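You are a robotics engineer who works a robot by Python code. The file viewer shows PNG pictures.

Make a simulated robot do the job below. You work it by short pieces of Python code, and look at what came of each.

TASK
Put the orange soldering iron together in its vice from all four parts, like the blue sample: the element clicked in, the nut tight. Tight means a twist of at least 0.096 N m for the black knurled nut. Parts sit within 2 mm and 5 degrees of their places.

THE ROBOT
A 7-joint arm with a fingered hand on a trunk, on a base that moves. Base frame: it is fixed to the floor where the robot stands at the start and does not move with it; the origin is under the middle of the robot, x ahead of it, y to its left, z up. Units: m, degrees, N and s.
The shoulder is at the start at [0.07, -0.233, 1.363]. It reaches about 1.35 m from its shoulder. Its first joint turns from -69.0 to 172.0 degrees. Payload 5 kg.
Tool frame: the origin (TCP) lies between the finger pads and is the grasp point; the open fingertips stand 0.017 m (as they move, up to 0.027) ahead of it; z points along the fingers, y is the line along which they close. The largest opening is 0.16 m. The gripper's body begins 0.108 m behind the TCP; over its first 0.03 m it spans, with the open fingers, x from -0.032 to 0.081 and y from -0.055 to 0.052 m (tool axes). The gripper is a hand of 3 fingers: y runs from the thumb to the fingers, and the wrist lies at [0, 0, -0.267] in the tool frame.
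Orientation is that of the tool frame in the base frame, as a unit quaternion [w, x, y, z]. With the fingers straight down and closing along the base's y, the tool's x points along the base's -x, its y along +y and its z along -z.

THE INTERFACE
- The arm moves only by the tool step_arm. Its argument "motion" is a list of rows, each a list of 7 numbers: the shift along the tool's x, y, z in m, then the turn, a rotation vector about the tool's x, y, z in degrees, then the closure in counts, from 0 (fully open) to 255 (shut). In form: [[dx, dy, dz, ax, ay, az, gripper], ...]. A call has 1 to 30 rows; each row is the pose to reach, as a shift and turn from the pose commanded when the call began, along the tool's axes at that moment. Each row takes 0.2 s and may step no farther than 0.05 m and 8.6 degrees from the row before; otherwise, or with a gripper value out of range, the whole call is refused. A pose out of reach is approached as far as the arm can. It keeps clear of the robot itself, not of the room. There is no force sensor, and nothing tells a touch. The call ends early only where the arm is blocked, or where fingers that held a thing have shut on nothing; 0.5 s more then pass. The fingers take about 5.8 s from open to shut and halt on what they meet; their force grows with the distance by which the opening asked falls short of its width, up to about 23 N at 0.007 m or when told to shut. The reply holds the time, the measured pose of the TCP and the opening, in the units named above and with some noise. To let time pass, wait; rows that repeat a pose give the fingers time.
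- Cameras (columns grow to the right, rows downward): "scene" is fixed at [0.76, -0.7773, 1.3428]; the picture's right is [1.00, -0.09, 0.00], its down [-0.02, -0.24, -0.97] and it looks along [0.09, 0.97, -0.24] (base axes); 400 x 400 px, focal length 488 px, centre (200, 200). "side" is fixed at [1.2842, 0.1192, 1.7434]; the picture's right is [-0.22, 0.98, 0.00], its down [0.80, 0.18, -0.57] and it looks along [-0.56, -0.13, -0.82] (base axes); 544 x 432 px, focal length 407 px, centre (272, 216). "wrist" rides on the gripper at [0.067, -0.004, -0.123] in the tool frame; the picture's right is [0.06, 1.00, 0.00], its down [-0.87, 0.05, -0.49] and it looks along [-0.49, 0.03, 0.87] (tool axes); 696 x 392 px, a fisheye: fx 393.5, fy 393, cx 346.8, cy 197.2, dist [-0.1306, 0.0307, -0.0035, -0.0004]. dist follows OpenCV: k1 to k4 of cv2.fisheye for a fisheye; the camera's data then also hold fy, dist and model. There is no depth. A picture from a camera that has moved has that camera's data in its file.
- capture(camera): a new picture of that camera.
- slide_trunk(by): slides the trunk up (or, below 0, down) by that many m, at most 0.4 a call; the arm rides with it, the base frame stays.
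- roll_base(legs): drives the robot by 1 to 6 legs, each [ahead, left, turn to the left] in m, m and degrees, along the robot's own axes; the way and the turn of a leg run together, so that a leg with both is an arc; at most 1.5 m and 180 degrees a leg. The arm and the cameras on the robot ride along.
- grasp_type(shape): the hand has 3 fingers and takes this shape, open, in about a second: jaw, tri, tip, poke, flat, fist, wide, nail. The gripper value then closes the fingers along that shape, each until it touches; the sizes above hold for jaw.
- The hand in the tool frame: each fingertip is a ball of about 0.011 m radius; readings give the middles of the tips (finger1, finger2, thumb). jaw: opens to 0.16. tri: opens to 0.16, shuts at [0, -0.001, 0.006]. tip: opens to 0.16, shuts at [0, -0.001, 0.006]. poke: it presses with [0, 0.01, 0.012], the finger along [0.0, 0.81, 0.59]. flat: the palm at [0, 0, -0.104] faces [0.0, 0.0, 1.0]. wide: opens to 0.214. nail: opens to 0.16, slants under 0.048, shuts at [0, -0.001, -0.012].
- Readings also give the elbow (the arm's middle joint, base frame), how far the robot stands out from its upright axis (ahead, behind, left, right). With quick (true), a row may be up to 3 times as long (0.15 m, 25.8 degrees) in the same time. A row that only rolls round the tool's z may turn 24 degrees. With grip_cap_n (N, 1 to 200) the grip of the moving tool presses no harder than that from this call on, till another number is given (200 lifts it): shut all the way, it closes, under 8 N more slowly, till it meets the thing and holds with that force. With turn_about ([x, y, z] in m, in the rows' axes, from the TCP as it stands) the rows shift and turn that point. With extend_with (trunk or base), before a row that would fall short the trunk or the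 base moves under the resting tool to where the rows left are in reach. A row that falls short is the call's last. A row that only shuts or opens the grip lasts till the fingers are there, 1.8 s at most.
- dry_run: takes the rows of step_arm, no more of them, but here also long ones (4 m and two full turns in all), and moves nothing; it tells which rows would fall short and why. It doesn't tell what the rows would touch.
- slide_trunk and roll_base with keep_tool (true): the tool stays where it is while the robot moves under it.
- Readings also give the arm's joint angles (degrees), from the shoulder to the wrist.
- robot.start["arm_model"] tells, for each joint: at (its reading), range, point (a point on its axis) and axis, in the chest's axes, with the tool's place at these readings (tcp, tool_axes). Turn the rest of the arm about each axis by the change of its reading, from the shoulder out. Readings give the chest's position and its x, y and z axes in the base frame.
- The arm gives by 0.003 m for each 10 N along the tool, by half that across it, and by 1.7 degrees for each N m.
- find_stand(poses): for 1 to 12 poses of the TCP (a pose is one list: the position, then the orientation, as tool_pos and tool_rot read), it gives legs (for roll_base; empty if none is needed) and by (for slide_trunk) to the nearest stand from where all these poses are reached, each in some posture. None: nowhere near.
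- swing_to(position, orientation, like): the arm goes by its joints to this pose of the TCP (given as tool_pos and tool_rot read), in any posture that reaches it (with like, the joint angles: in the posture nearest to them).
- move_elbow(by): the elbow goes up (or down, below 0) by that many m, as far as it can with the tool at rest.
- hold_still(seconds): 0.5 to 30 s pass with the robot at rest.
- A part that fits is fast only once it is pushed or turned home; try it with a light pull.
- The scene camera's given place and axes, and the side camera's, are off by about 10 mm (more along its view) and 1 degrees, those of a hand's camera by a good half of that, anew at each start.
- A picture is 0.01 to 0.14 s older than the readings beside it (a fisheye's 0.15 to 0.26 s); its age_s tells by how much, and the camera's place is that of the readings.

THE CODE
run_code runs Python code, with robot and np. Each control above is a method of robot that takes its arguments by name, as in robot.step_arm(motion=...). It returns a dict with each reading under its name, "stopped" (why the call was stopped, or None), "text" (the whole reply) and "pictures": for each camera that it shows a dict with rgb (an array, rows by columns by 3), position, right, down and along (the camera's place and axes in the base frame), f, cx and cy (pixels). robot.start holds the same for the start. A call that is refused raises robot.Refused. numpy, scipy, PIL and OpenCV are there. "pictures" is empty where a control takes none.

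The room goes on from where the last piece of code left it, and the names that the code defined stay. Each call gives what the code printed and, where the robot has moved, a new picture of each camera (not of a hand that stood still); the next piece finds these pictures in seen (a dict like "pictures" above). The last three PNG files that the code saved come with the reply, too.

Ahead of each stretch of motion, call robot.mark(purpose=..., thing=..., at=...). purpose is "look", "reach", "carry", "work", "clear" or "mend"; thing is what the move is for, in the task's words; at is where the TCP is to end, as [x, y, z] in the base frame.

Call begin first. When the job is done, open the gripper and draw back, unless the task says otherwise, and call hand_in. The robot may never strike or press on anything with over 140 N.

Request:
begin()

```text
The code runs in /workdir/runs/start0.
time_s: 0.0
tool_pos: [0.6193, -0.1872, 1.2836]
tool_rot: [-0.001, -0.001, 1.0, 0.001]
width: 0.1597
shape: jaw
fingertips: [[0.0149, 0.0897, 0.0065], [-0.0144, 0.0904, 0.0069], [-0.0005, -0.0924, 0.0052]]
joint angles: [-31.9, 146.9, 49.0, 121.7, -62.4, 37.2, 80.2]
elbow: [0.3491, -0.515, 1.7636]
trunk travel left (down, up): [-0.753, 0.187]
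robot x, y, heading: [0.0027, 0.0002, -0.2]
stands out: [0.679, 0.28, 0.28, 0.62]
chest position: [0.0043, -0.0053, 1.3625]
chest axes: [[1.0, 0.0, -0.0035], [0.0, 1.0, 0.0036], [0.0035, -0.0036, 1.0]]
at 0 s; pictures: scene, wrist, side
```

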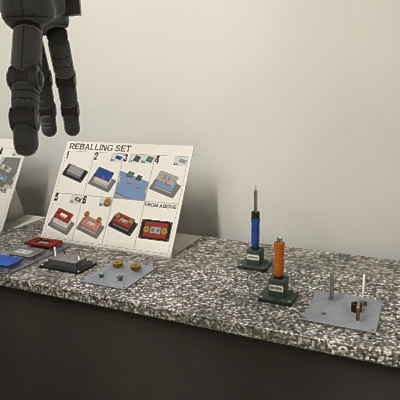

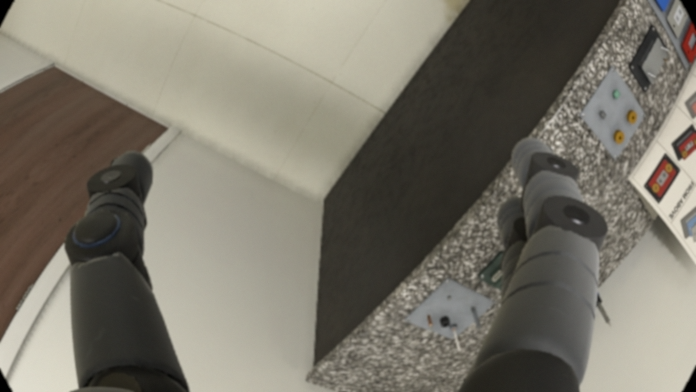

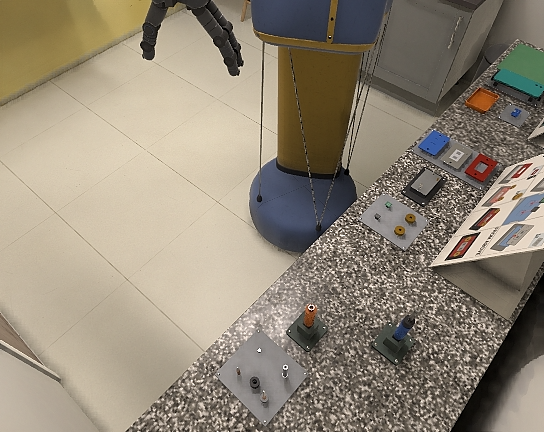

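```python
import cv2, os
from PIL import Image
print(os.getcwd())
print({k:(v if k!='pictures' else None) for k,v in robot.start.items()})
P=robot.start['pictures']
for k,p in P.items():
    print(k,{a:(b if a!='rgb' else b.shape) for a,b in p.items()})
def crop(p,x0,y0,x1,y1,s,name):
    im=p['rgb'] if isinstance(p,dict) else p
    c=cv2.resize(np.ascontiguousarray(im[y0:y1,x0:x1]),None,fx=s,fy=s,interpolation=cv2.INTER_CUBIC)
    Image.fromarray(c.astype(np.uint8)).save(name)
crop(P['scene'],220,170,400,350,6,'a.png')
crop(P['side'],205,285,435,432,5,'b.png')
```

```text
/workdir/runs/start0
{'stopped': None, 'text': 'time_s: 0.0\ntool_pos: [0.6193, -0.1872, 1.2836]\ntool_rot: [-0.001, -0.001, 1.0, 0.001]\nwidth: 0.1597\nshape: jaw\nfingertips: [[0.0149, 0.0897, 0.0065], [-0.0144, 0.0904, 0.0069], [-0.0005, -0.0924, 0.0052]]\njoint angles: [-31.9, 146.9, 49.0, 121.7, -62.4, 37.2, 80.2]\nelbow: [0.3491, -0.515, 1.7636]\ntrunk travel left (down, up): [-0.753, 0.187]\nrobot x, y, heading: [0.0027, 0.0002, -0.2]\nstands out: [0.679, 0.28, 0.28, 0.62]\nchest position: [0.0043, -0.0053, 1.3625]\nchest axes: [[1.0, 0.0, -0.0035], [0.0, 1.0, 0.0036], [0.0035, -0.0036, 1.0]]', 'time_s': 0.0, 'tool_pos': [0.6193, -0.1872, 1.2836], 'tool_rot': [-0.001, -0.001, 1.0, 0.001], 'width': 0.1597, 'shape': 'jaw', 'fingertips': [[0.0149, 0.0897, 0.0065], [-0.0144, 0.0904, 0.0069], [-0.0005, -0.0924, 0.0052]], 'joint angles': [-31.9, 146.9, 49.0, 121.7, -62.4, 37.2, 80.2], 'elbow': [0.3491, -0.515, 1.7636], 'trunk travel left (down, up)': [-0.753, 0.187], 'robot x, y, heading': [0.0027, 0.0002, -0.2], 'stands out': [0.679, 0.28, 0.28, 0.62], 'chest position': [0.0043, -0.0053, 1.3625], 'chest axes': [[1.0, 0.0, -0.0035], [0.0, 1.0, 0.0036], [0.0035, -0.0036, 1.0]], 'pictures': None, 'arm_model':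 {'at': [-31.92, 146.86, 48.98, 121.66, -62.37, 37.18, 80.23], 'range': [[-66.0, 170.0], [-23.0, 147.0], [-147.0, 147.0], [2.0, 144.0], [-84.0, 84.0], [-115.0, 115.0], [-172.0, 172.0]], 'point': [[0.0652, -0.1403, 0.0013], [0.0652, -0.2282, 0.0016], [0.1394, -0.3199, 0.1219], [0.3416, -0.51, 0.4029], [0.553, -0.1657, 0.2681], [0.6095, -0.1758, 0.1934], [0.6099, -0.1761, 0.1385]], 'axis': [[0.0, -1.0, 0.0036], [-0.8506, 0.0019, 0.5257], [0.4402, -0.5441, 0.7143], [-0.4532, 0.5521, 0.6999], [0.7815, -0.1315, 0.6098], [0.1697, 0.9855, -0.005], [0.0061, -0.0061, -1.0]], 'slides': [False, False, False, False, False, False, False], 'tcp': [0.6111, -0.1774, -0.0733], 'tool_axes': [[-1.0, 0.0, -0.0061], [0.0001, 1.0, -0.0061], [0.0061, -0.0061, -1.0]]}}
scene {'position': array([ 0.76  , -0.7773,  1.3428]), 'right': array([ 0.9961, -0.0884,  0.    ]), 'down': array([-0.0215, -0.2424, -0.9699]), 'along': array([ 0.0857,  0.9661, -0.2434]), 'f': 488.3, 'cx': 200.0, 'cy': 200.0, 'age_s': 0.041, 'rgb': (400, 400, 3)}
wrist {'position': array([ 0.5535, -0.1905,  1.4069]), 'right': array([-0.0633,  0.998 ,  0.0017]), 'down': array([0.8693, 0.0542, 0.4913]), 'along': array([ 0.4902,  0.0326, -0.871 ]), 'f': 393.5, 'cx': 346.8, 'cy': 197.2, 'fy': 393.0, 'dist': array([-0.1306,  0.0307, -0.0035, -0.0004]), 'model': 'fisheye', 'age_s': 0.184, 'rgb': (392, 696, 3)}
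side {'position': array([1.2842, 0.1192, 1.7434]), 'right': array([-0.2203,  0.9754,  0.    ]), 'down': array([ 0.798 ,  0.1802, -0.575 ]), 'along': array([-0.5609, -0.1267, -0.8181]), 'f': 407.0, 'cx': 272.0, 'cy': 216.0, 'age_s': 0.044, 'rgb': (432, 544, 3)}
at 0 s; pictures: a.png, b.png
```

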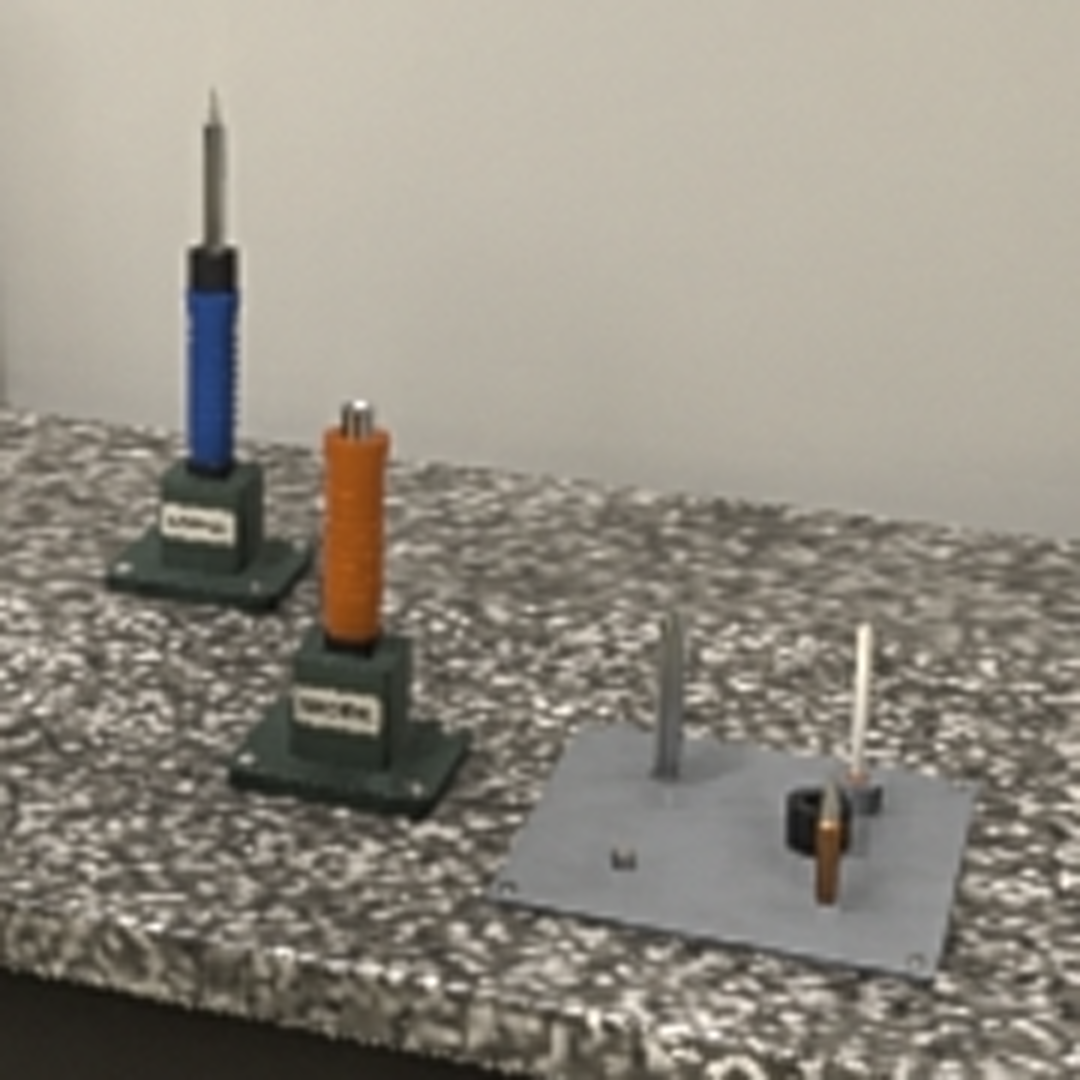

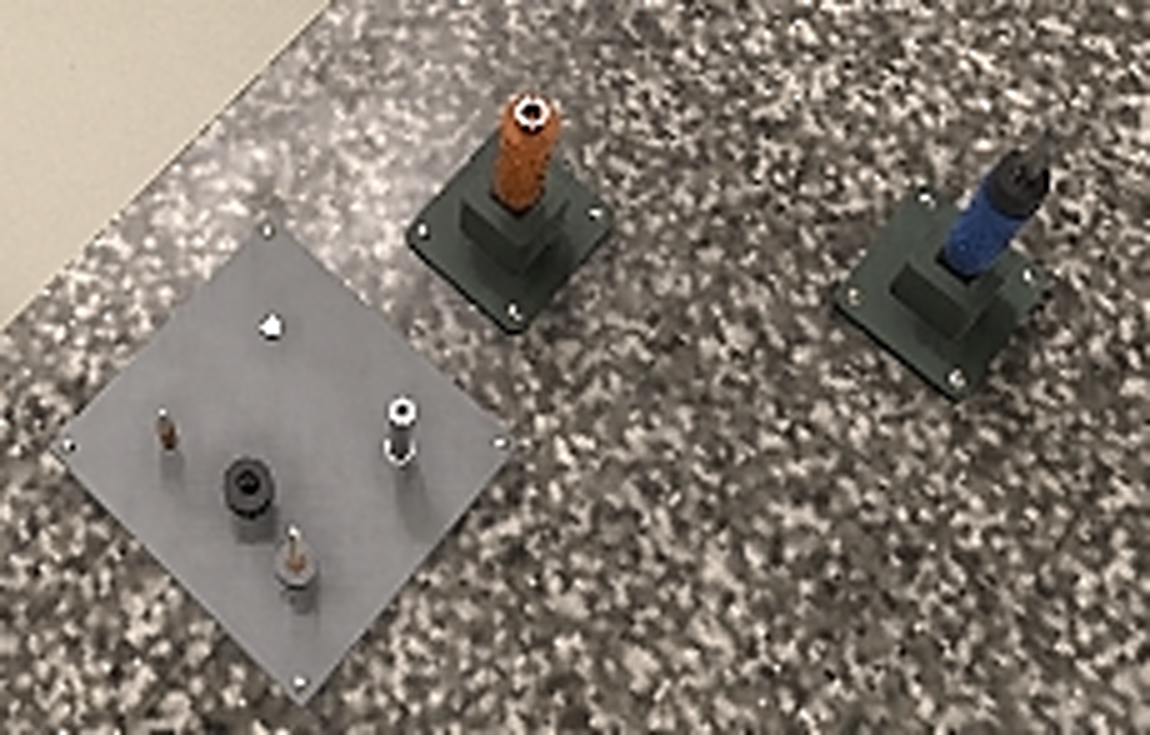

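```python
def avg(cam,n=8):
    ims=[]
    for i in range(n):
        r=robot.capture(camera=cam); p=r['pictures'][cam]; ims.append(p['rgb'].astype(np.float32))
    p=dict(p); p['rgb']=np.mean(ims,0); p['ims']=ims; p['reading']={k:v for k,v in r.items() if k!='pictures'}
    return p
def crop(p,x0,y0,x1,y1,s,name,g=1.0):
    im=p['rgb'] if isinstance(p,dict) else p
    c=cv2.resize(np.ascontiguousarray(im[y0:y1,x0:x1]).astype(np.float32),None,fx=s,fy=s,interpolation=cv2.INTER_CUBIC)
    c=255*(np.clip(c,0,255)/255)**g
    Image.fromarray(c.astype(np.uint8)).save(name)
S0=avg('scene',12); D0=avg('side',12); W0=avg('wrist',8)
print(S0['reading']['text'])
print(np.std(S0['ims'],0).mean(),np.std(D0['ims'],0).mean(),np.std(W0['ims'],0).mean())
crop(S0,295,260,390,340,11,'a.png')
crop(D0,210,295,335,432,8,'b.png')
crop(W0,390,240,630,370,5,'c.png')
```

```text
taken
0.72372615 0.71412146 4.9284887
at 0 s; pictures: a.png, b.png, c.png
```

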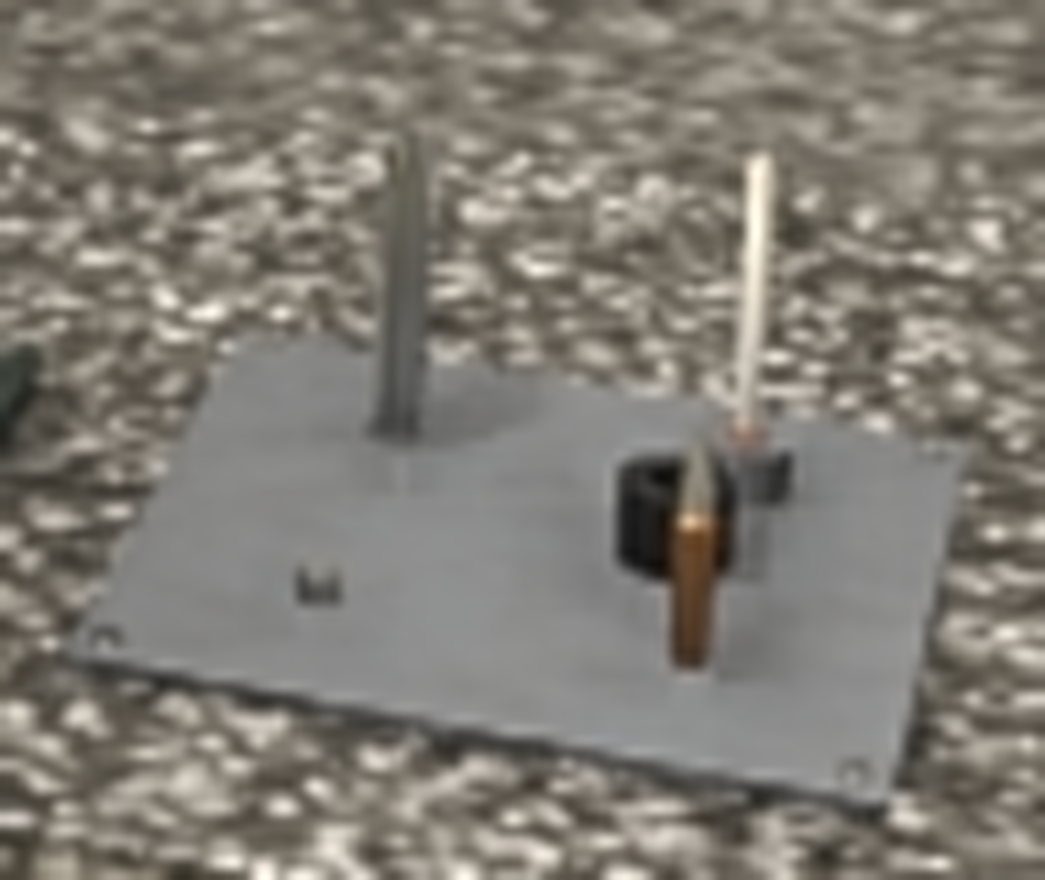

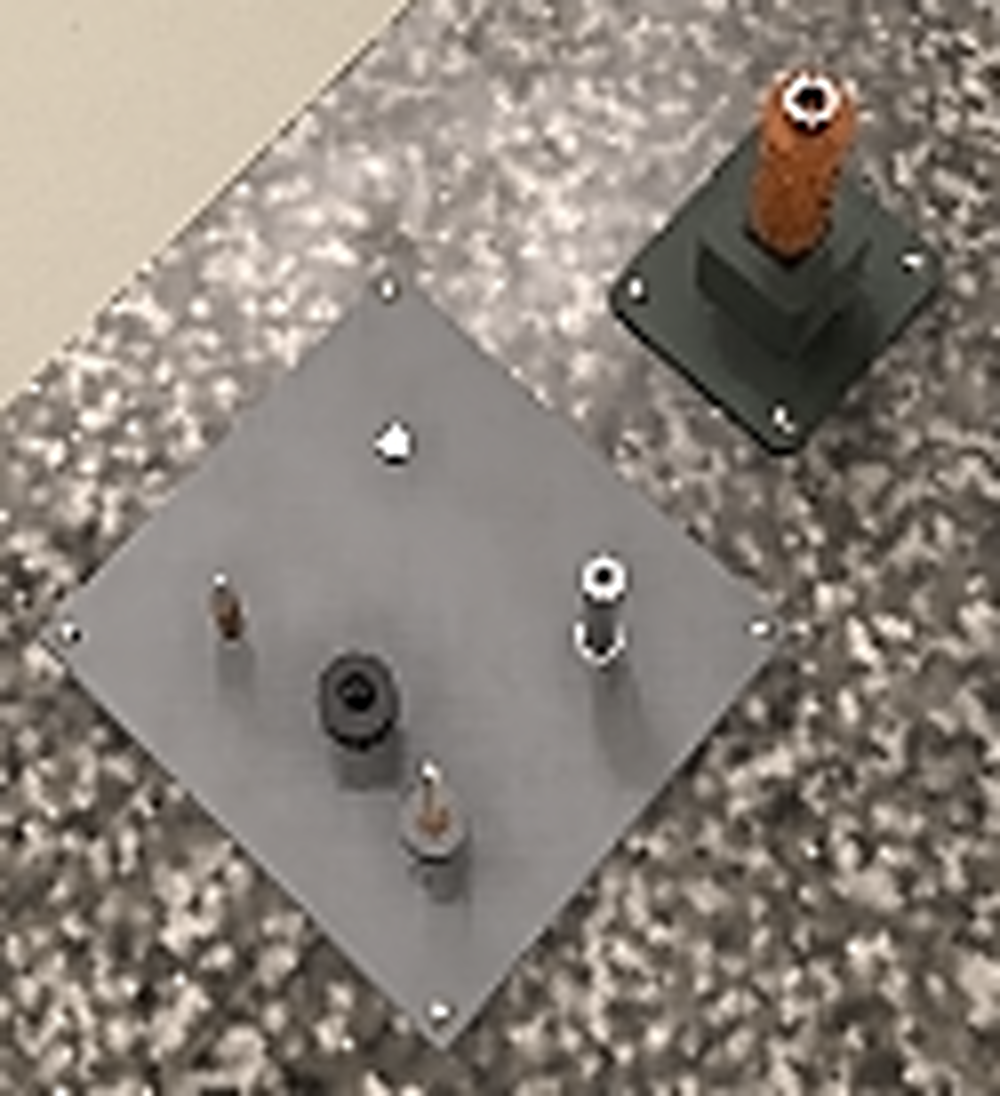

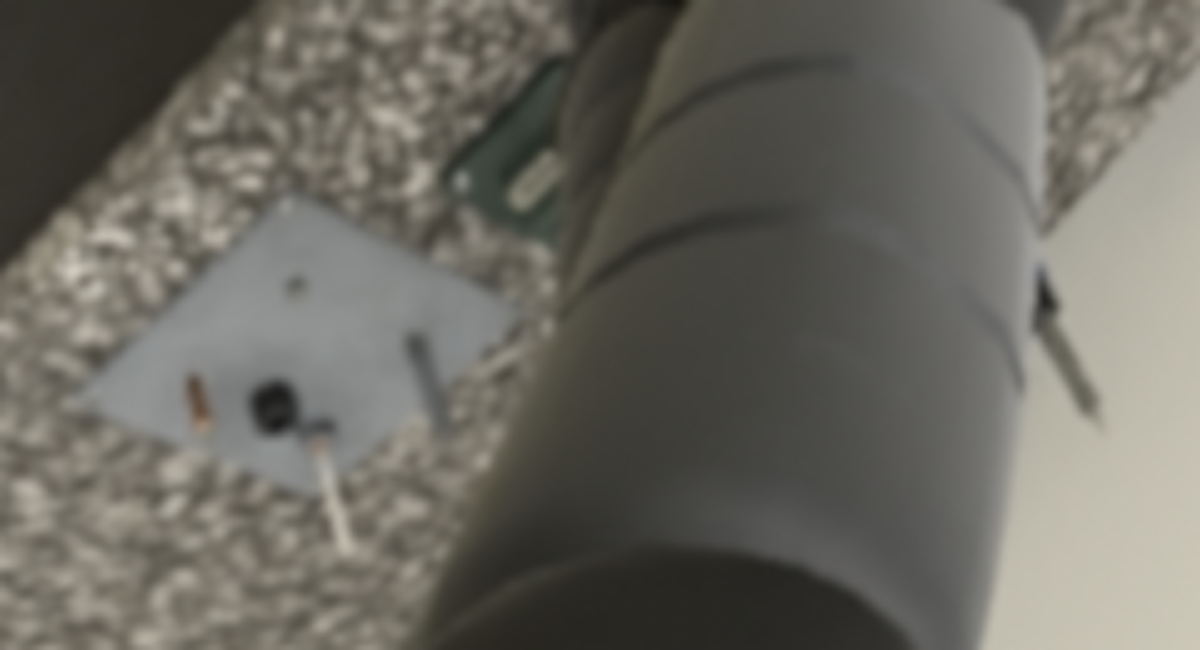

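```python
from scipy.spatial.transform import Rotation as Rot
from scipy.optimize import least_squares
np.set_printoptions(precision=4,suppress=True,linewidth=160)
def camR(p): 
    M=np.array([p['right'],p['down'],p['along']]).T
    u,s,vt=np.linalg.svd(M); return u@vt
def ray_c(p,uv):
    if p.get('model')=='fisheye':
        x=(uv[0]-p['cx'])/p['f']; y=(uv[1]-p['cy'])/p['fy']; td=np.hypot(x,y); k=p['dist']; t=td
        for i in range(30):
            t-= (t*(1+k[0]*t**2+k[1]*t**4+k[2]*t**6+k[3]*t**8)-td)/(1+3*k[0]*t**2+5*k[1]*t**4+7*k[2]*t**6+9*k[3]*t**8)
        return np.array([np.sin(t)*x/td,np.sin(t)*y/td,np.cos(t)])
    d=np.array([(uv[0]-p['cx'])/p['f'],(uv[1]-p['cy'])/p['f'],1]); return d/np.linalg.norm(d)
def ray(p,uv): return np.array(p['position']),camR(p)@ray_c(p,uv)
def proj_c(p,c):
    c=np.atleast_2d(c)
    if p.get('model')=='fisheye':
        r=np.hypot(c[:,0],c[:,1])+1e-12; t=np.arctan2(r,c[:,2]); k=p['dist']
        td=t*(1+k[0]*t**2+k[1]*t**4+k[2]*t**6+k[3]*t**8)
        return np.c_[p['cx']+p['f']*td*c[:,0]/r,p['cy']+p['fy']*td*c[:,1]/r]
    return np.c_[p['cx']+p['f']*c[:,0]/c[:,2],p['cy']+p['f']*c[:,1]/c[:,2]]
def proj(p,X):
    X=np.array(X,float); o=proj_c(p,(np.atleast_2d(X)-p['position'])@camR(p)); return o[0] if X.ndim==1 else o
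def tri(rays):
    A=np.zeros((3,3));b=np.zeros(3)
    for o,d in rays:
        M=np.eye(3)-np.outer(d,d);A+=M;b+=M@o
    X=np.linalg.solve(A,b)
    return X,[np.linalg.norm(np.cross(X-o,d)) for o,d in rays]
s1=lambda X,Y:(220+X/6,170+Y/6); s2=lambda X,Y:(295+X/11,260+Y/11); d2=lambda X,Y:(210+X/8,295+Y/8); d1=lambda X,Y:(205+X/5,285+Y/5); w1=lambda X,Y:(390+X/5,240+Y/5)
F={'otop':(s1(358,404),d2(811,98),None),'sl_top':(s2(412,135),d2(603,576),w1(443,432)),'sl_base':(s2(396,432),d2(599,640),w1(415,340)),
'el_top':(s2(761,152),d2(430,770),w1(347,553)),'el_base':(s2(745,437),d2(434,820),w1(320,443)),'tip_top':(s2(699,445),d2(219,580),w1(209,445)),'tip_base':(s2(689,662),d2(231,632),w1(193,378)),
'nut_top':(s2(677,470),d2(357,690),w1(277,412)),'peg':(s2(318,572),d2(394,441),w1(296,290)),'sc1':(s2(105,635),d2(387,288),w1(287,205)),'sc2':(s2(855,770),d2(70,632),None),
'v1':(s1(417,789),d2(636,288),w1(462,181)),'v2':(s1(449,733),d2(781,416),None),'b1':(s1(255,585),d1(853,296),None),'bnut':(s1(213,250),d1(1025,173),None),'btip':(s1(213,88),None,w1(1105,432))}
for k,(a,b,c) in F.items():
    rs=[ray(p,u) for p,u in ((S0,a),(D0,b),(W0,c)) if u is not None]
    X,e=tri(rs[:2]); X3,e3=tri(rs)
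    print(k,X,np.array(e),X3,np.array(e3))
```

```text
otop [0.9914 0.1228 1.0398] [0.0067 0.0067] [0.9914 0.1228 1.0398] [0.0067 0.0067]
sl_top [1.0898 0.0946 0.9742] [0.0091 0.0091] [1.084  0.0945 0.961 ] [0.018  0.007  0.0149]
sl_base [1.0902 0.0948 0.9167] [0.0097 0.0097] [1.0852 0.0953 0.9054] [0.0167 0.0075 0.0126]
el_top [1.1405 0.0655 0.9808] [0.0096 0.0096] [1.1371 0.0661 0.9716] [0.0149 0.0076 0.0101]
el_base [1.141  0.0651 0.9275] [0.0104 0.0104] [1.1364 0.0657 0.9154] [0.0179 0.0077 0.0133]
tip_top [1.1062 0.0059 0.9557] [0.01 0.01] [1.1012 0.0055 0.9445] [0.0173 0.0074 0.0129]
tip_base [1.108  0.0065 0.9163] [0.01 0.01] [1.1032 0.0059 0.9055] [0.0168 0.0075 0.0124]
nut_top [1.1184 0.0412 0.9338] [0.0104 0.0104] [1.1127 0.0408 0.9204] [0.0192 0.0076 0.0151]
peg [1.0554 0.0354 0.9207] [0.0094 0.0094] [1.0501 0.0348 0.9101] [0.0163 0.0073 0.0123]
sc1 [1.016  0.0243 0.9165] [0.0088 0.0088] [1.0102 0.023  0.9062] [0.0159 0.0069 0.0125]
sc2 [ 1.1178 -0.0322  0.9176] [0.0111 0.0111] [ 1.1178 -0.0322  0.9176] [0.0111 0.0111]
v1 [1.004  0.087  0.9199] [0.0097 0.0097] [0.9978 0.0876 0.9089] [0.0169 0.0073 0.0128]
v2 [1.0272 0.1293 0.9191] [0.009 0.009] [1.0272 0.1293 0.9191] [0.009 0.009]
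b1 [0.9905 0.263  0.9204] [0.0074 0.0074] [0.9905 0.263  0.9204] [0.0074 0.0074]
bnut [0.9782 0.2973 1.0451] [0.0068 0.0068] [0.9782 0.2973 1.0451] [0.0068 0.0068]
btip [0.9787 0.3107 1.0922] [0.0122 0.0122] [0.9787 0.3107 1.0922] [0.0122 0.0122]
at 0 s; pictures: none, as the robot has not moved
```

```python
crop(S0,0,0,110,170,6,'a.png',0.6)
crop(D0,120,0,270,90,7,'b.png',0.6)
crop(W0,0,0,696,392,2,'c.png',0.7)
def onz(p,uv,z):
    o,d=ray(p,uv); return o+d*(z-o[2])/d[2]
for uv in [(210,346),(261,295),(127,431),(517,40)]: print(onz(D0,uv,0.91))
for uv in [(452,431),(543,258)]: print('back',onz(D0,uv,0.91))
print(robot.find_stand(poses=[[1.14,0.065,0.95,0,0,1,0],[0.99,0.12,1.2,0,0,1,0],[1.105,0.005,0.93,0,0,1,0]]))
print([m for m in dir(robot) if not m.startswith('_')])
```

```text
[ 1.0575 -0.0619  0.91  ]
[0.9256 0.0134 0.91  ]
[ 1.239  -0.1623  0.91  ]
[-0.2358  0.679   0.91  ]
back [1.1083 0.4163 0.91  ]
back [0.6904 0.6334 0.91  ]
{'stopped': None, 'text': 'legs: [[0.3, 0.0, 0.0]]\nby: 0.0', 'legs': [[0.3, 0.0, 0.0]], 'by': 0.0, 'pictures': {}}
['Refused', 'start']
at 0 s; pictures: scene, wrist, side, a.png, b.png, c.png
```

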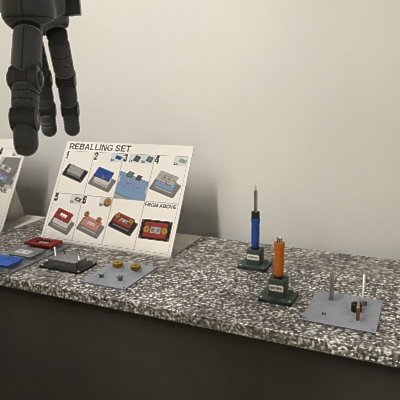

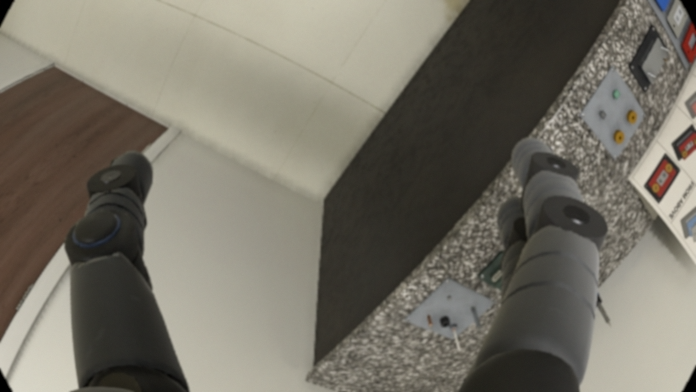

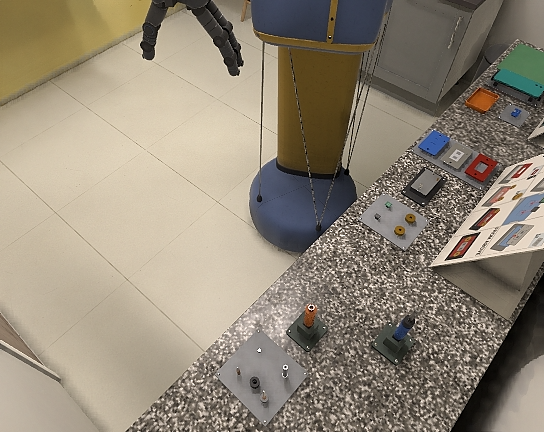

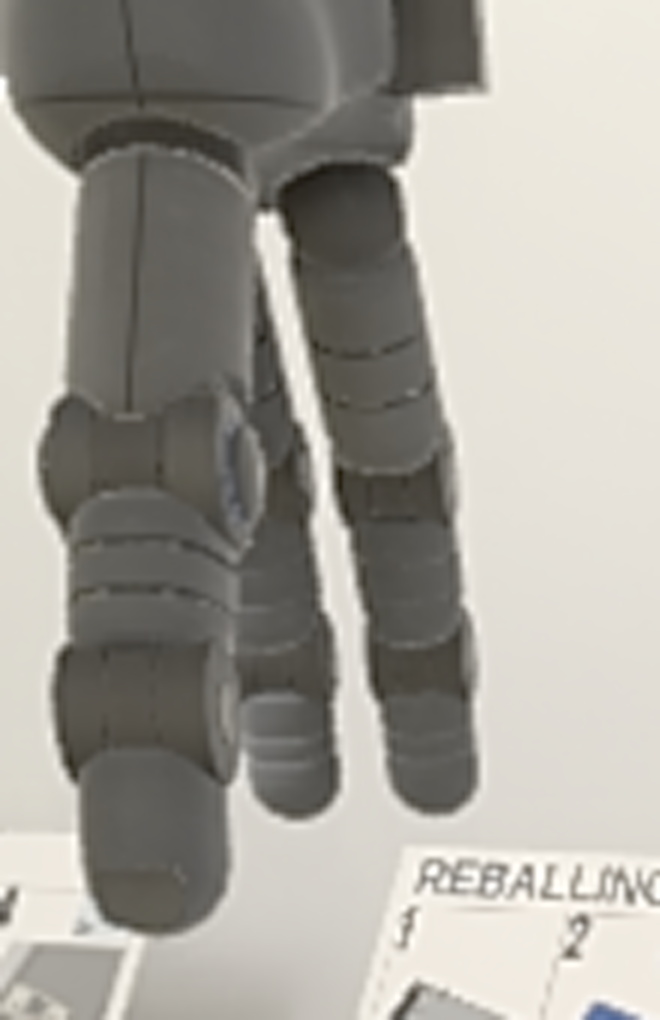

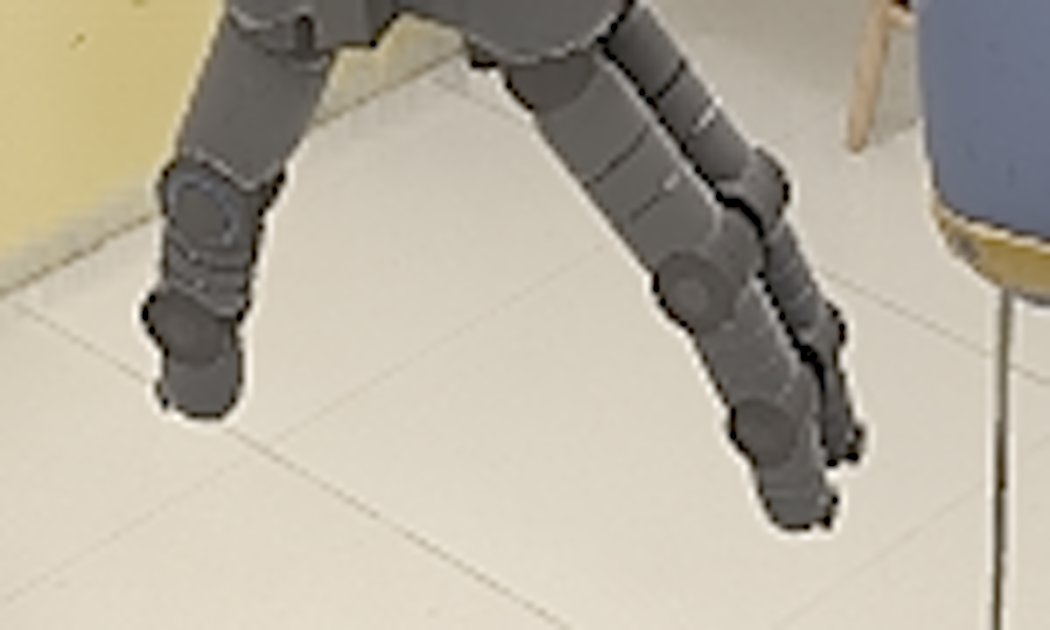

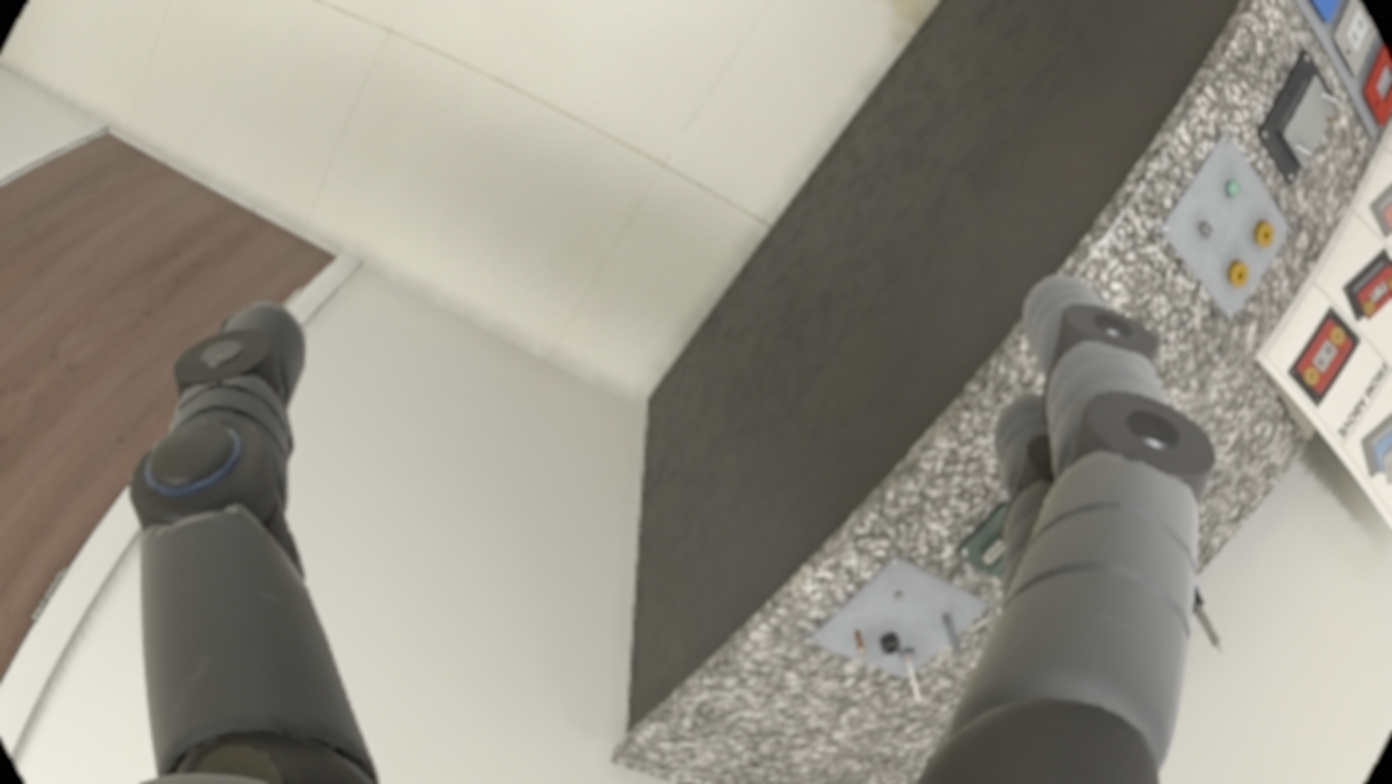

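```python
for i in range(5):
    r=robot.capture(camera='wrist'); p=r['pictures']['wrist']; print(p['position'],p['right'],p['along'],p['age_s'],[k for k in r])
AM=robot.start['arm_model']
def fk(q):
    T=np.eye(4)
    for a,a0,pt,ax in zip(q,AM['at'],AM['point'],AM['axis']):
        ax=np.array(ax)/np.linalg.norm(ax); R=Rot.from_rotvec(ax*np.radians(a-a0)).as_matrix()
        M=np.eye(4);M[:3,:3]=R;M[:3,3]=pt-R@pt;T=T@M
    return T[:3,:3]@AM['tcp']+T[:3,3],T[:3,:3]@np.array(AM['tool_axes']).T
def Rz(a): return Rot.from_euler('z',a,degrees=True).as_matrix()
RD=np.diag([-1.,1,-1])
def down(yaw): return Rz(yaw)@RD
def ik(p,R,base,q0=None,cz=1.3625):
    q0=np.array(AM['at'] if q0 is None else q0,float); rg=np.array(AM['range'])
    Rb=Rz(base[2]); pc=Rb.T@(np.array(p)-[base[0],base[1],cz]); Rc=Rb.T@R
    def f(q):
        a,b=fk(q); return np.r_[(a-pc)*1000,Rot.from_matrix(b@Rc.T).as_rotvec(degrees=True)*5,(q-q0)[:6]*0.01]
    s=least_squares(f,np.clip(q0,rg[:,0]+1,rg[:,1]-1),bounds=(rg[:,0],rg[:,1])); return s.x.round(0),np.abs(s.fun[:6]).max().round(2)
for base in [(0.33,-0.15,30),(0.38,-0.15,15),(0.4,-0.15,0)]:
    print(base)
    for p in [(1.135,0.065,0.95),(0.985,0.12,1.18),(0.985,0.12,1.04),(1.10,0.005,0.92)]:
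        print('  ',ik(p,down(0),base))
```

```text
[ 0.5535 -0.1905  1.4069] [-0.0633  0.998   0.0017] [ 0.4902  0.0326 -0.871 ] 0.184 ['stopped', 'text', 'taken', 'pictures']
[ 0.5535 -0.1905  1.4069] [-0.0633  0.998   0.0017] [ 0.4902  0.0326 -0.871 ] 0.184 ['stopped', 'text', 'taken', 'pictures']
[ 0.5535 -0.1905  1.4069] [-0.0633  0.998   0.0017] [ 0.4902  0.0326 -0.871 ] 0.184 ['stopped', 'text', 'taken', 'pictures']
[ 0.5535 -0.1905  1.4069] [-0.0633  0.998   0.0017] [ 0.4902  0.0326 -0.871 ] 0.184 ['stopped', 'text', 'taken', 'pictures']
[ 0.5535 -0.1905  1.4069] [-0.0633  0.998   0.0017] [ 0.4902  0.0326 -0.871 ] 0.184 ['stopped', 'text', 'taken', 'pictures']
(0.33, -0.15, 30)
   (array([-66., 147.,  45., 101., -52.,  14.,  95.]), np.float64(15.33))
   (array([-66., 147.,  79., 110., -83.,  19., 107.]), np.float64(8.62))
   (array([-66., 147.,  62., 114., -64.,  12., 109.]), np.float64(20.97))
   (array([-66., 147.,  40., 105., -50.,  11.,  97.]), np.float64(0.74))
(0.38, -0.15, 15)
   (array([-66., 147.,  52., 112., -42.,   7.,  93.]), np.float64(84.1))
   (array([-66., 147.,  81., 120., -64.,  17., 108.]), np.float64(90.21))
   (array([-66., 147.,  65., 123., -50.,   8., 106.]), np.float64(97.49))
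   (array([-66., 147.,  48., 115., -42.,   5.,  93.]), np.float64(66.1))
(0.4, -0.15, 0)
   (array([-66., 147.,  56., 120., -33.,   4.,  86.]), np.float64(183.87))
   (array([-66., 147.,  81., 127., -49.,  13., 103.]), np.float64(161.03))
   (array([-66., 147.,  67., 129., -39.,   5.,  98.]), np.float64(185.72))
   (array([-66., 147.,  53., 122., -34.,   2.,  85.]), np.float64(153.2))
at 0 s; pictures: none, as the robot has not moved
```

```python
for base,cz in [((0.33,-0.15,30),1.20),((0.36,-0.17,40),1.3625),((0.36,-0.17,40),1.22),((0.40,-0.18,38),1.20),((0.40,-0.18,38),1.12)]:
    print(base,cz,'tcp',Rz(base[2])@[0.617,-0.185,0]+[base[0],base[1],cz-0.079])
    for p in [(1.135,0.065,0.95),(0.985,0.12,1.18),(0.985,0.12,1.04),(1.10,0.005,0.92)]:
        print('  ',ik(p,down(0),base,cz=cz))
```

```text
(0.33, -0.15, 30) 1.2 tcp [ 0.9568 -0.0017  1.121 ]
   (array([-61., 147.,  57.,  97., -71.,  22.,  91.]), np.float64(0.0))
   (array([-52., 147.,  77., 106., -84.,  32., 103.]), np.float64(21.4))
   (array([-65., 147.,  80., 110., -84.,  21., 106.]), np.float64(9.66))
   (array([-52., 147.,  40., 108., -55.,  22.,  98.]), np.float64(0.0))
(0.36, -0.17, 40) 1.3625 tcp [0.9516 0.0849 1.2835]
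   (array([-61., 143.,  36., 105., -50.,  14., 102.]), np.float64(0.0))
   (array([-45., 147.,  49., 118., -61.,  27., 118.]), np.float64(0.0))
   (array([-57., 147.,  48., 118., -58.,  14., 119.]), np.float64(0.0))
   (array([-61., 138.,  33., 113., -49.,   7., 103.]), np.float64(0.0))
(0.36, -0.17, 40) 1.22 tcp [0.9516 0.0849 1.141 ]
   (array([-49., 142.,  37., 107., -57.,  23., 101.]), np.float64(0.0))
   (array([-37., 147.,  55., 112., -72.,  39., 112.]), np.float64(0.0))
   (array([-44., 147.,  49., 118., -61.,  27., 118.]), np.float64(0.0))
   (array([-48., 137.,  35., 116., -57.,  17., 103.]), np.float64(0.0))
(0.4, -0.18, 38) 1.2 tcp [1.0001 0.0541 1.121 ]
   (array([-48., 146.,  40., 110., -57.,  24., 106.]), np.float64(0.0))
   (array([-46., 147.,  73., 112., -84.,  37., 113.]), np.float64(0.55))
   (array([-52., 147.,  64., 118., -72.,  26., 120.]), np.float64(0.0))
   (array([-47., 140.,  38., 119., -57.,  18., 108.]), np.float64(0.0))
(0.4, -0.18, 38) 1.12 tcp [1.0001 0.0541 1.041 ]
   (array([-43., 146.,  41., 109., -61.,  30., 104.]), np.float64(0.0))
   (array([-39., 147.,  70., 108., -84.,  43., 109.]), np.float64(12.43))
   (array([-47., 147.,  68., 115., -77.,  33., 117.]), np.float64(0.0))
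   (array([-41., 140.,  39., 118., -60.,  25., 106.]), np.float64(0.0))
at 0 s; pictures: none, as the robot has not moved
```

```python
V={}
def q2R(q): return Rot.from_quat([q[1],q[2],q[3],q[0]]).as_matrix()
def snap(name,r,nw=12,nf=4):
    V[name]={'r':{k:v for k,v in r.items() if k!='pictures'},'wrist':avg('wrist',nw),'scene':avg('scene',nf),'side':avg('side',nf)}
    for c in ('wrist','scene','side'): V[name][c].pop('ims')
    return V[name]
V['start']={'r':{k:v for k,v in robot.start.items() if k!='pictures'},'wrist':W0,'scene':S0,'side':D0}
robot.mark(purpose='reach',thing='element',at=[0.94,0.085,1.283])
r=robot.roll_base(legs=[[0.274,-0.313,42]])
print(r['text'])
v=snap('base',r)
```

```text
time_s: 2.7
tool_pos: [0.9429, 0.0872, 1.2845]
tool_rot: [0.0, -0.358, 0.934, 0.0]
width: 0.1598
shape: jaw
fingertips: [[0.0156, 0.0897, 0.0058], [-0.0153, 0.0893, 0.0055], [-0.0005, -0.0924, 0.0052]]
joint angles: [-31.8, 146.8, 49.1, 121.8, -62.4, 37.2, 80.4]
elbow: [0.9612, -0.3402, 1.7649]
trunk travel left (down, up): [-0.753, 0.187]
robot x, y, heading: [0.3634, -0.192, 41.8]
stands out: [0.676, 0.28, 0.28, 0.619]
chest position: [0.365, -0.1895, 1.361]
chest axes: [[0.7434, 0.6688, -0.0027], [-0.6688, 0.7434, 0.003], [0.0041, -0.0004, 1.0]]
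at 3 s; pictures: scene, wrist, side
```

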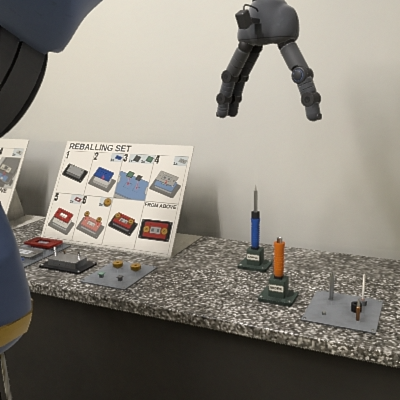

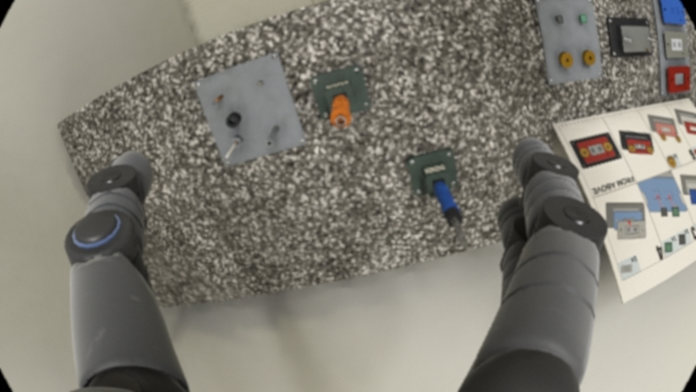

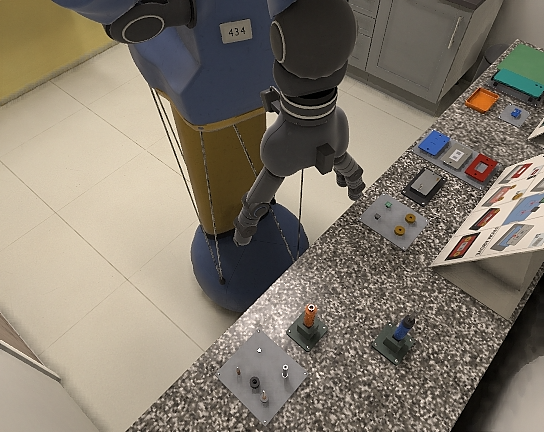

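```python
robot.mark(purpose='reach',thing='element',at=[0.943,0.087,1.155])
r=robot.slide_trunk(by=-0.13)
print(r['text'])
r=robot.grasp_type(shape='tip')
print(r['text'])
v=snap('low',r)
crop(v['wrist'],0,0,696,392,2,'a.png',0.8)
```

```text
time_s: 4.8
tool_pos: [0.9427, 0.0872, 1.1534]
tool_rot: [-0.001, -0.357, 0.934, 0.0]
width: 0.1598
shape: jaw
fingertips: [[0.0156, 0.0897, 0.0058], [-0.0153, 0.0893, 0.0055], [-0.0005, -0.0924, 0.0052]]
joint angles: [-31.8, 146.9, 49.0, 121.6, -62.4, 37.3, 80.2]
elbow: [0.9632, -0.3401, 1.631]
trunk travel left (down, up): [-0.623, 0.317]
robot x, y, heading: [0.3629, -0.192, 41.7]
stands out: [0.678, 0.28, 0.28, 0.619]
chest position: [0.3626, -0.1898, 1.231]
chest axes: [[0.7439, 0.6683, -0.0034], [-0.6682, 0.7439, 0.0036], [0.0049, -0.0004, 1.0]]
time_s: 5.7
tool_pos: [0.9445, 0.087, 1.1526]
tool_rot: [-0.001, -0.357, 0.934, 0.0]
width: 0.1598
shape: tip
fingertips: [[0.0156, 0.0897, 0.0058], [-0.0153, 0.0893, 0.0055], [-0.0005, -0.0924, 0.0052]]
joint angles: [-31.8, 146.9, 49.0, 121.6, -62.3, 37.3, 80.2]
elbow: [0.9632, -0.3401, 1.631]
trunk travel left (down, up): [-0.623, 0.317]
robot x, y, heading: [0.3629, -0.192, 41.7]
stands out: [0.678, 0.28, 0.28, 0.619]
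chest position: [0.3628, -0.1897, 1.2309]
chest axes: [[0.7439, 0.6682, -0.0035], [-0.6682, 0.7439, 0.0036], [0.005, -0.0004, 1.0]]
at 6 s; pictures: scene, wrist, side, a.png
```

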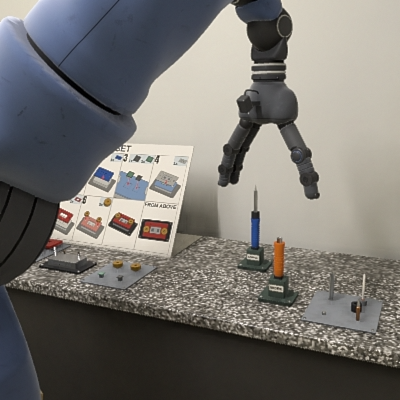

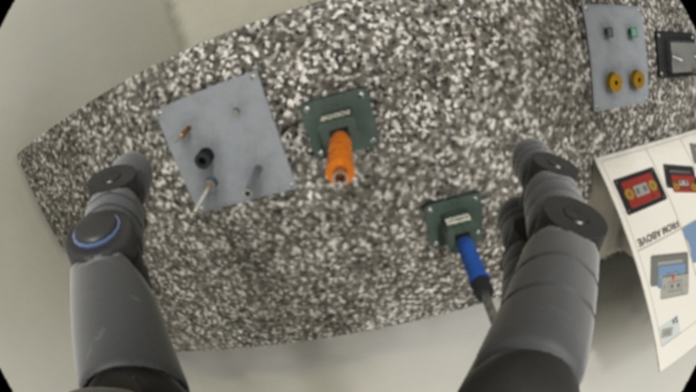

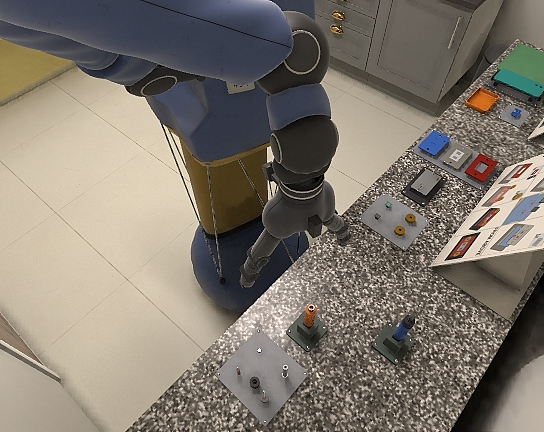

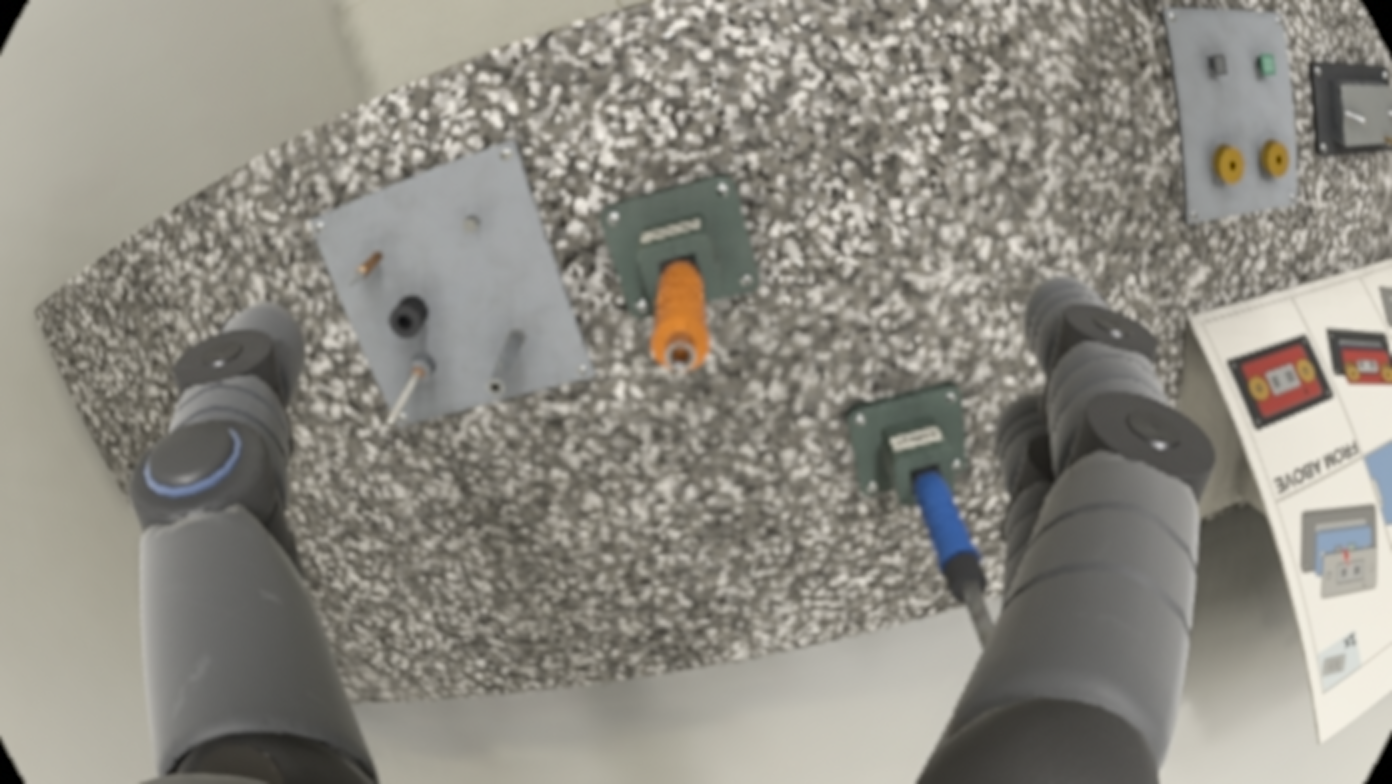

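```python
from scipy.spatial.transform import Slerp
CMD={'p':np.array([0.9435,0.087,1.153]),'R':down(41.85),'g':0}
def cnt(w): return float(np.clip(255*(1-w/0.16),0,255))
def rows_for(poses):
    p0,R0=CMD['p'],CMD['R']
    return [[*map(float,R0.T@(np.array(p)-p0)),*map(float,Rot.from_matrix(R0.T@R).as_rotvec(degrees=True)),float(g)] for p,R,g in poses]
LOG=[]
def run(poses,**kw):
    r=robot.step_arm(motion=rows_for(poses),**kw)
    CMD.update(p=np.array(poses[-1][0],float),R=poses[-1][1],g=poses[-1][2])
    Rm=q2R(r['tool_rot'])
    LOG.append((dict(CMD),{k:v for k,v in r.items() if k!='pictures'}))
    print('t',r['time_s'],'stopped',r['stopped'],'cmd',CMD['p'],'meas',r['tool_pos'],'d(mm)',((np.array(r['tool_pos'])-CMD['p'])*1000).round(1),'drot',Rot.from_matrix(Rm@CMD['R'].T).as_rotvec(degrees=True).round(2),'w',r['width'],'\n tips',r['fingertips'],'\n q',r['joint angles'],r['trunk travel left (down, up)'])
    return r
def path(pts,R=None,g=None,n=10,ease=True):
    pts=np.array([CMD['p']]+[np.array(p,float) for p in pts]); R=CMD['R'] if R is None else R; g=CMD['g'] if g is None else g
    sl=Slerp([0,1],Rot.from_matrix([CMD['R'],R])); out=[]
    from math import comb
    m=len(pts)-1
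    for i in range(1,n+1):
        u=i/n; s=(0.5-0.5*np.cos(np.pi*u)) if ease else u
        p=sum(comb(m,k)*s**k*(1-s)**(m-k)*pts[k] for k in range(m+1))
        out.append((p,sl(min(s,1)).as_matrix(),CMD['g']+(g-CMD['g'])*u))
    return out
ps=path([[1.10,0.068,1.15],[1.125,0.066,1.03]],down(0),cnt(0.026),24)
print(robot.dry_run(motion=rows_for(ps))['text'])
robot.mark(purpose='reach',thing='element',at=[1.125,0.066,1.03])
r=run(ps)
print(r['text'])
v=snap('el1',r)
crop(v['wrist'],174,0,522,392,3,'a.png',0.8)
```

```text
every row is in reach
fingertips at the last pose, as now bent (base frame): [[1.109, 0.156, 1.025], [1.139, 0.157, 1.025], [1.124, -0.026, 1.026]]
t 11.6 stopped None cmd [1.125 0.066 1.03 ] meas [1.1231, 0.0656, 1.0317] d(mm) [-1.9 -0.4  1.7] drot [0.   0.23 0.  ] w 0.024 
 tips [[0.0156, 0.0236, 0.0068], [-0.0157, 0.0235, 0.0054], [0.0004, -0.0242, 0.005]] 
 q [-45.8, 139.9, 43.6, 107.8, -66.2, 26.3, 101.6] [-0.623, 0.317]
time_s: 11.6
tool_pos: [1.1231, 0.0656, 1.0317]
tool_rot: [-0.002, 0.0, 1.0, 0.0]
width: 0.024
shape: tip
fingertips: [[0.0156, 0.0236, 0.0068], [-0.0157, 0.0235, 0.0054], [0.0004, -0.0242, 0.005]]
joint angles: [-45.8, 139.9, 43.6, 107.8, -66.2, 26.3, 101.6]
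elbow: [1.0481, -0.3418, 1.5267]
joints allow a turn about the tool's z of: [70.0, -270.0]
trunk travel left (down, up): [-0.623, 0.317]
robot x, y, heading: [0.3629, -0.192, 41.7]
stands out: [0.809, 0.28, 0.28, 0.682]
chest position: [0.3655, -0.1888, 1.2322]
chest axes: [[0.7439, 0.6682, -0.0042], [-0.6682, 0.7439, 0.0042], [0.006, -0.0003, 1.0]]
at 12 s; pictures: scene, wrist, side, a.png
```

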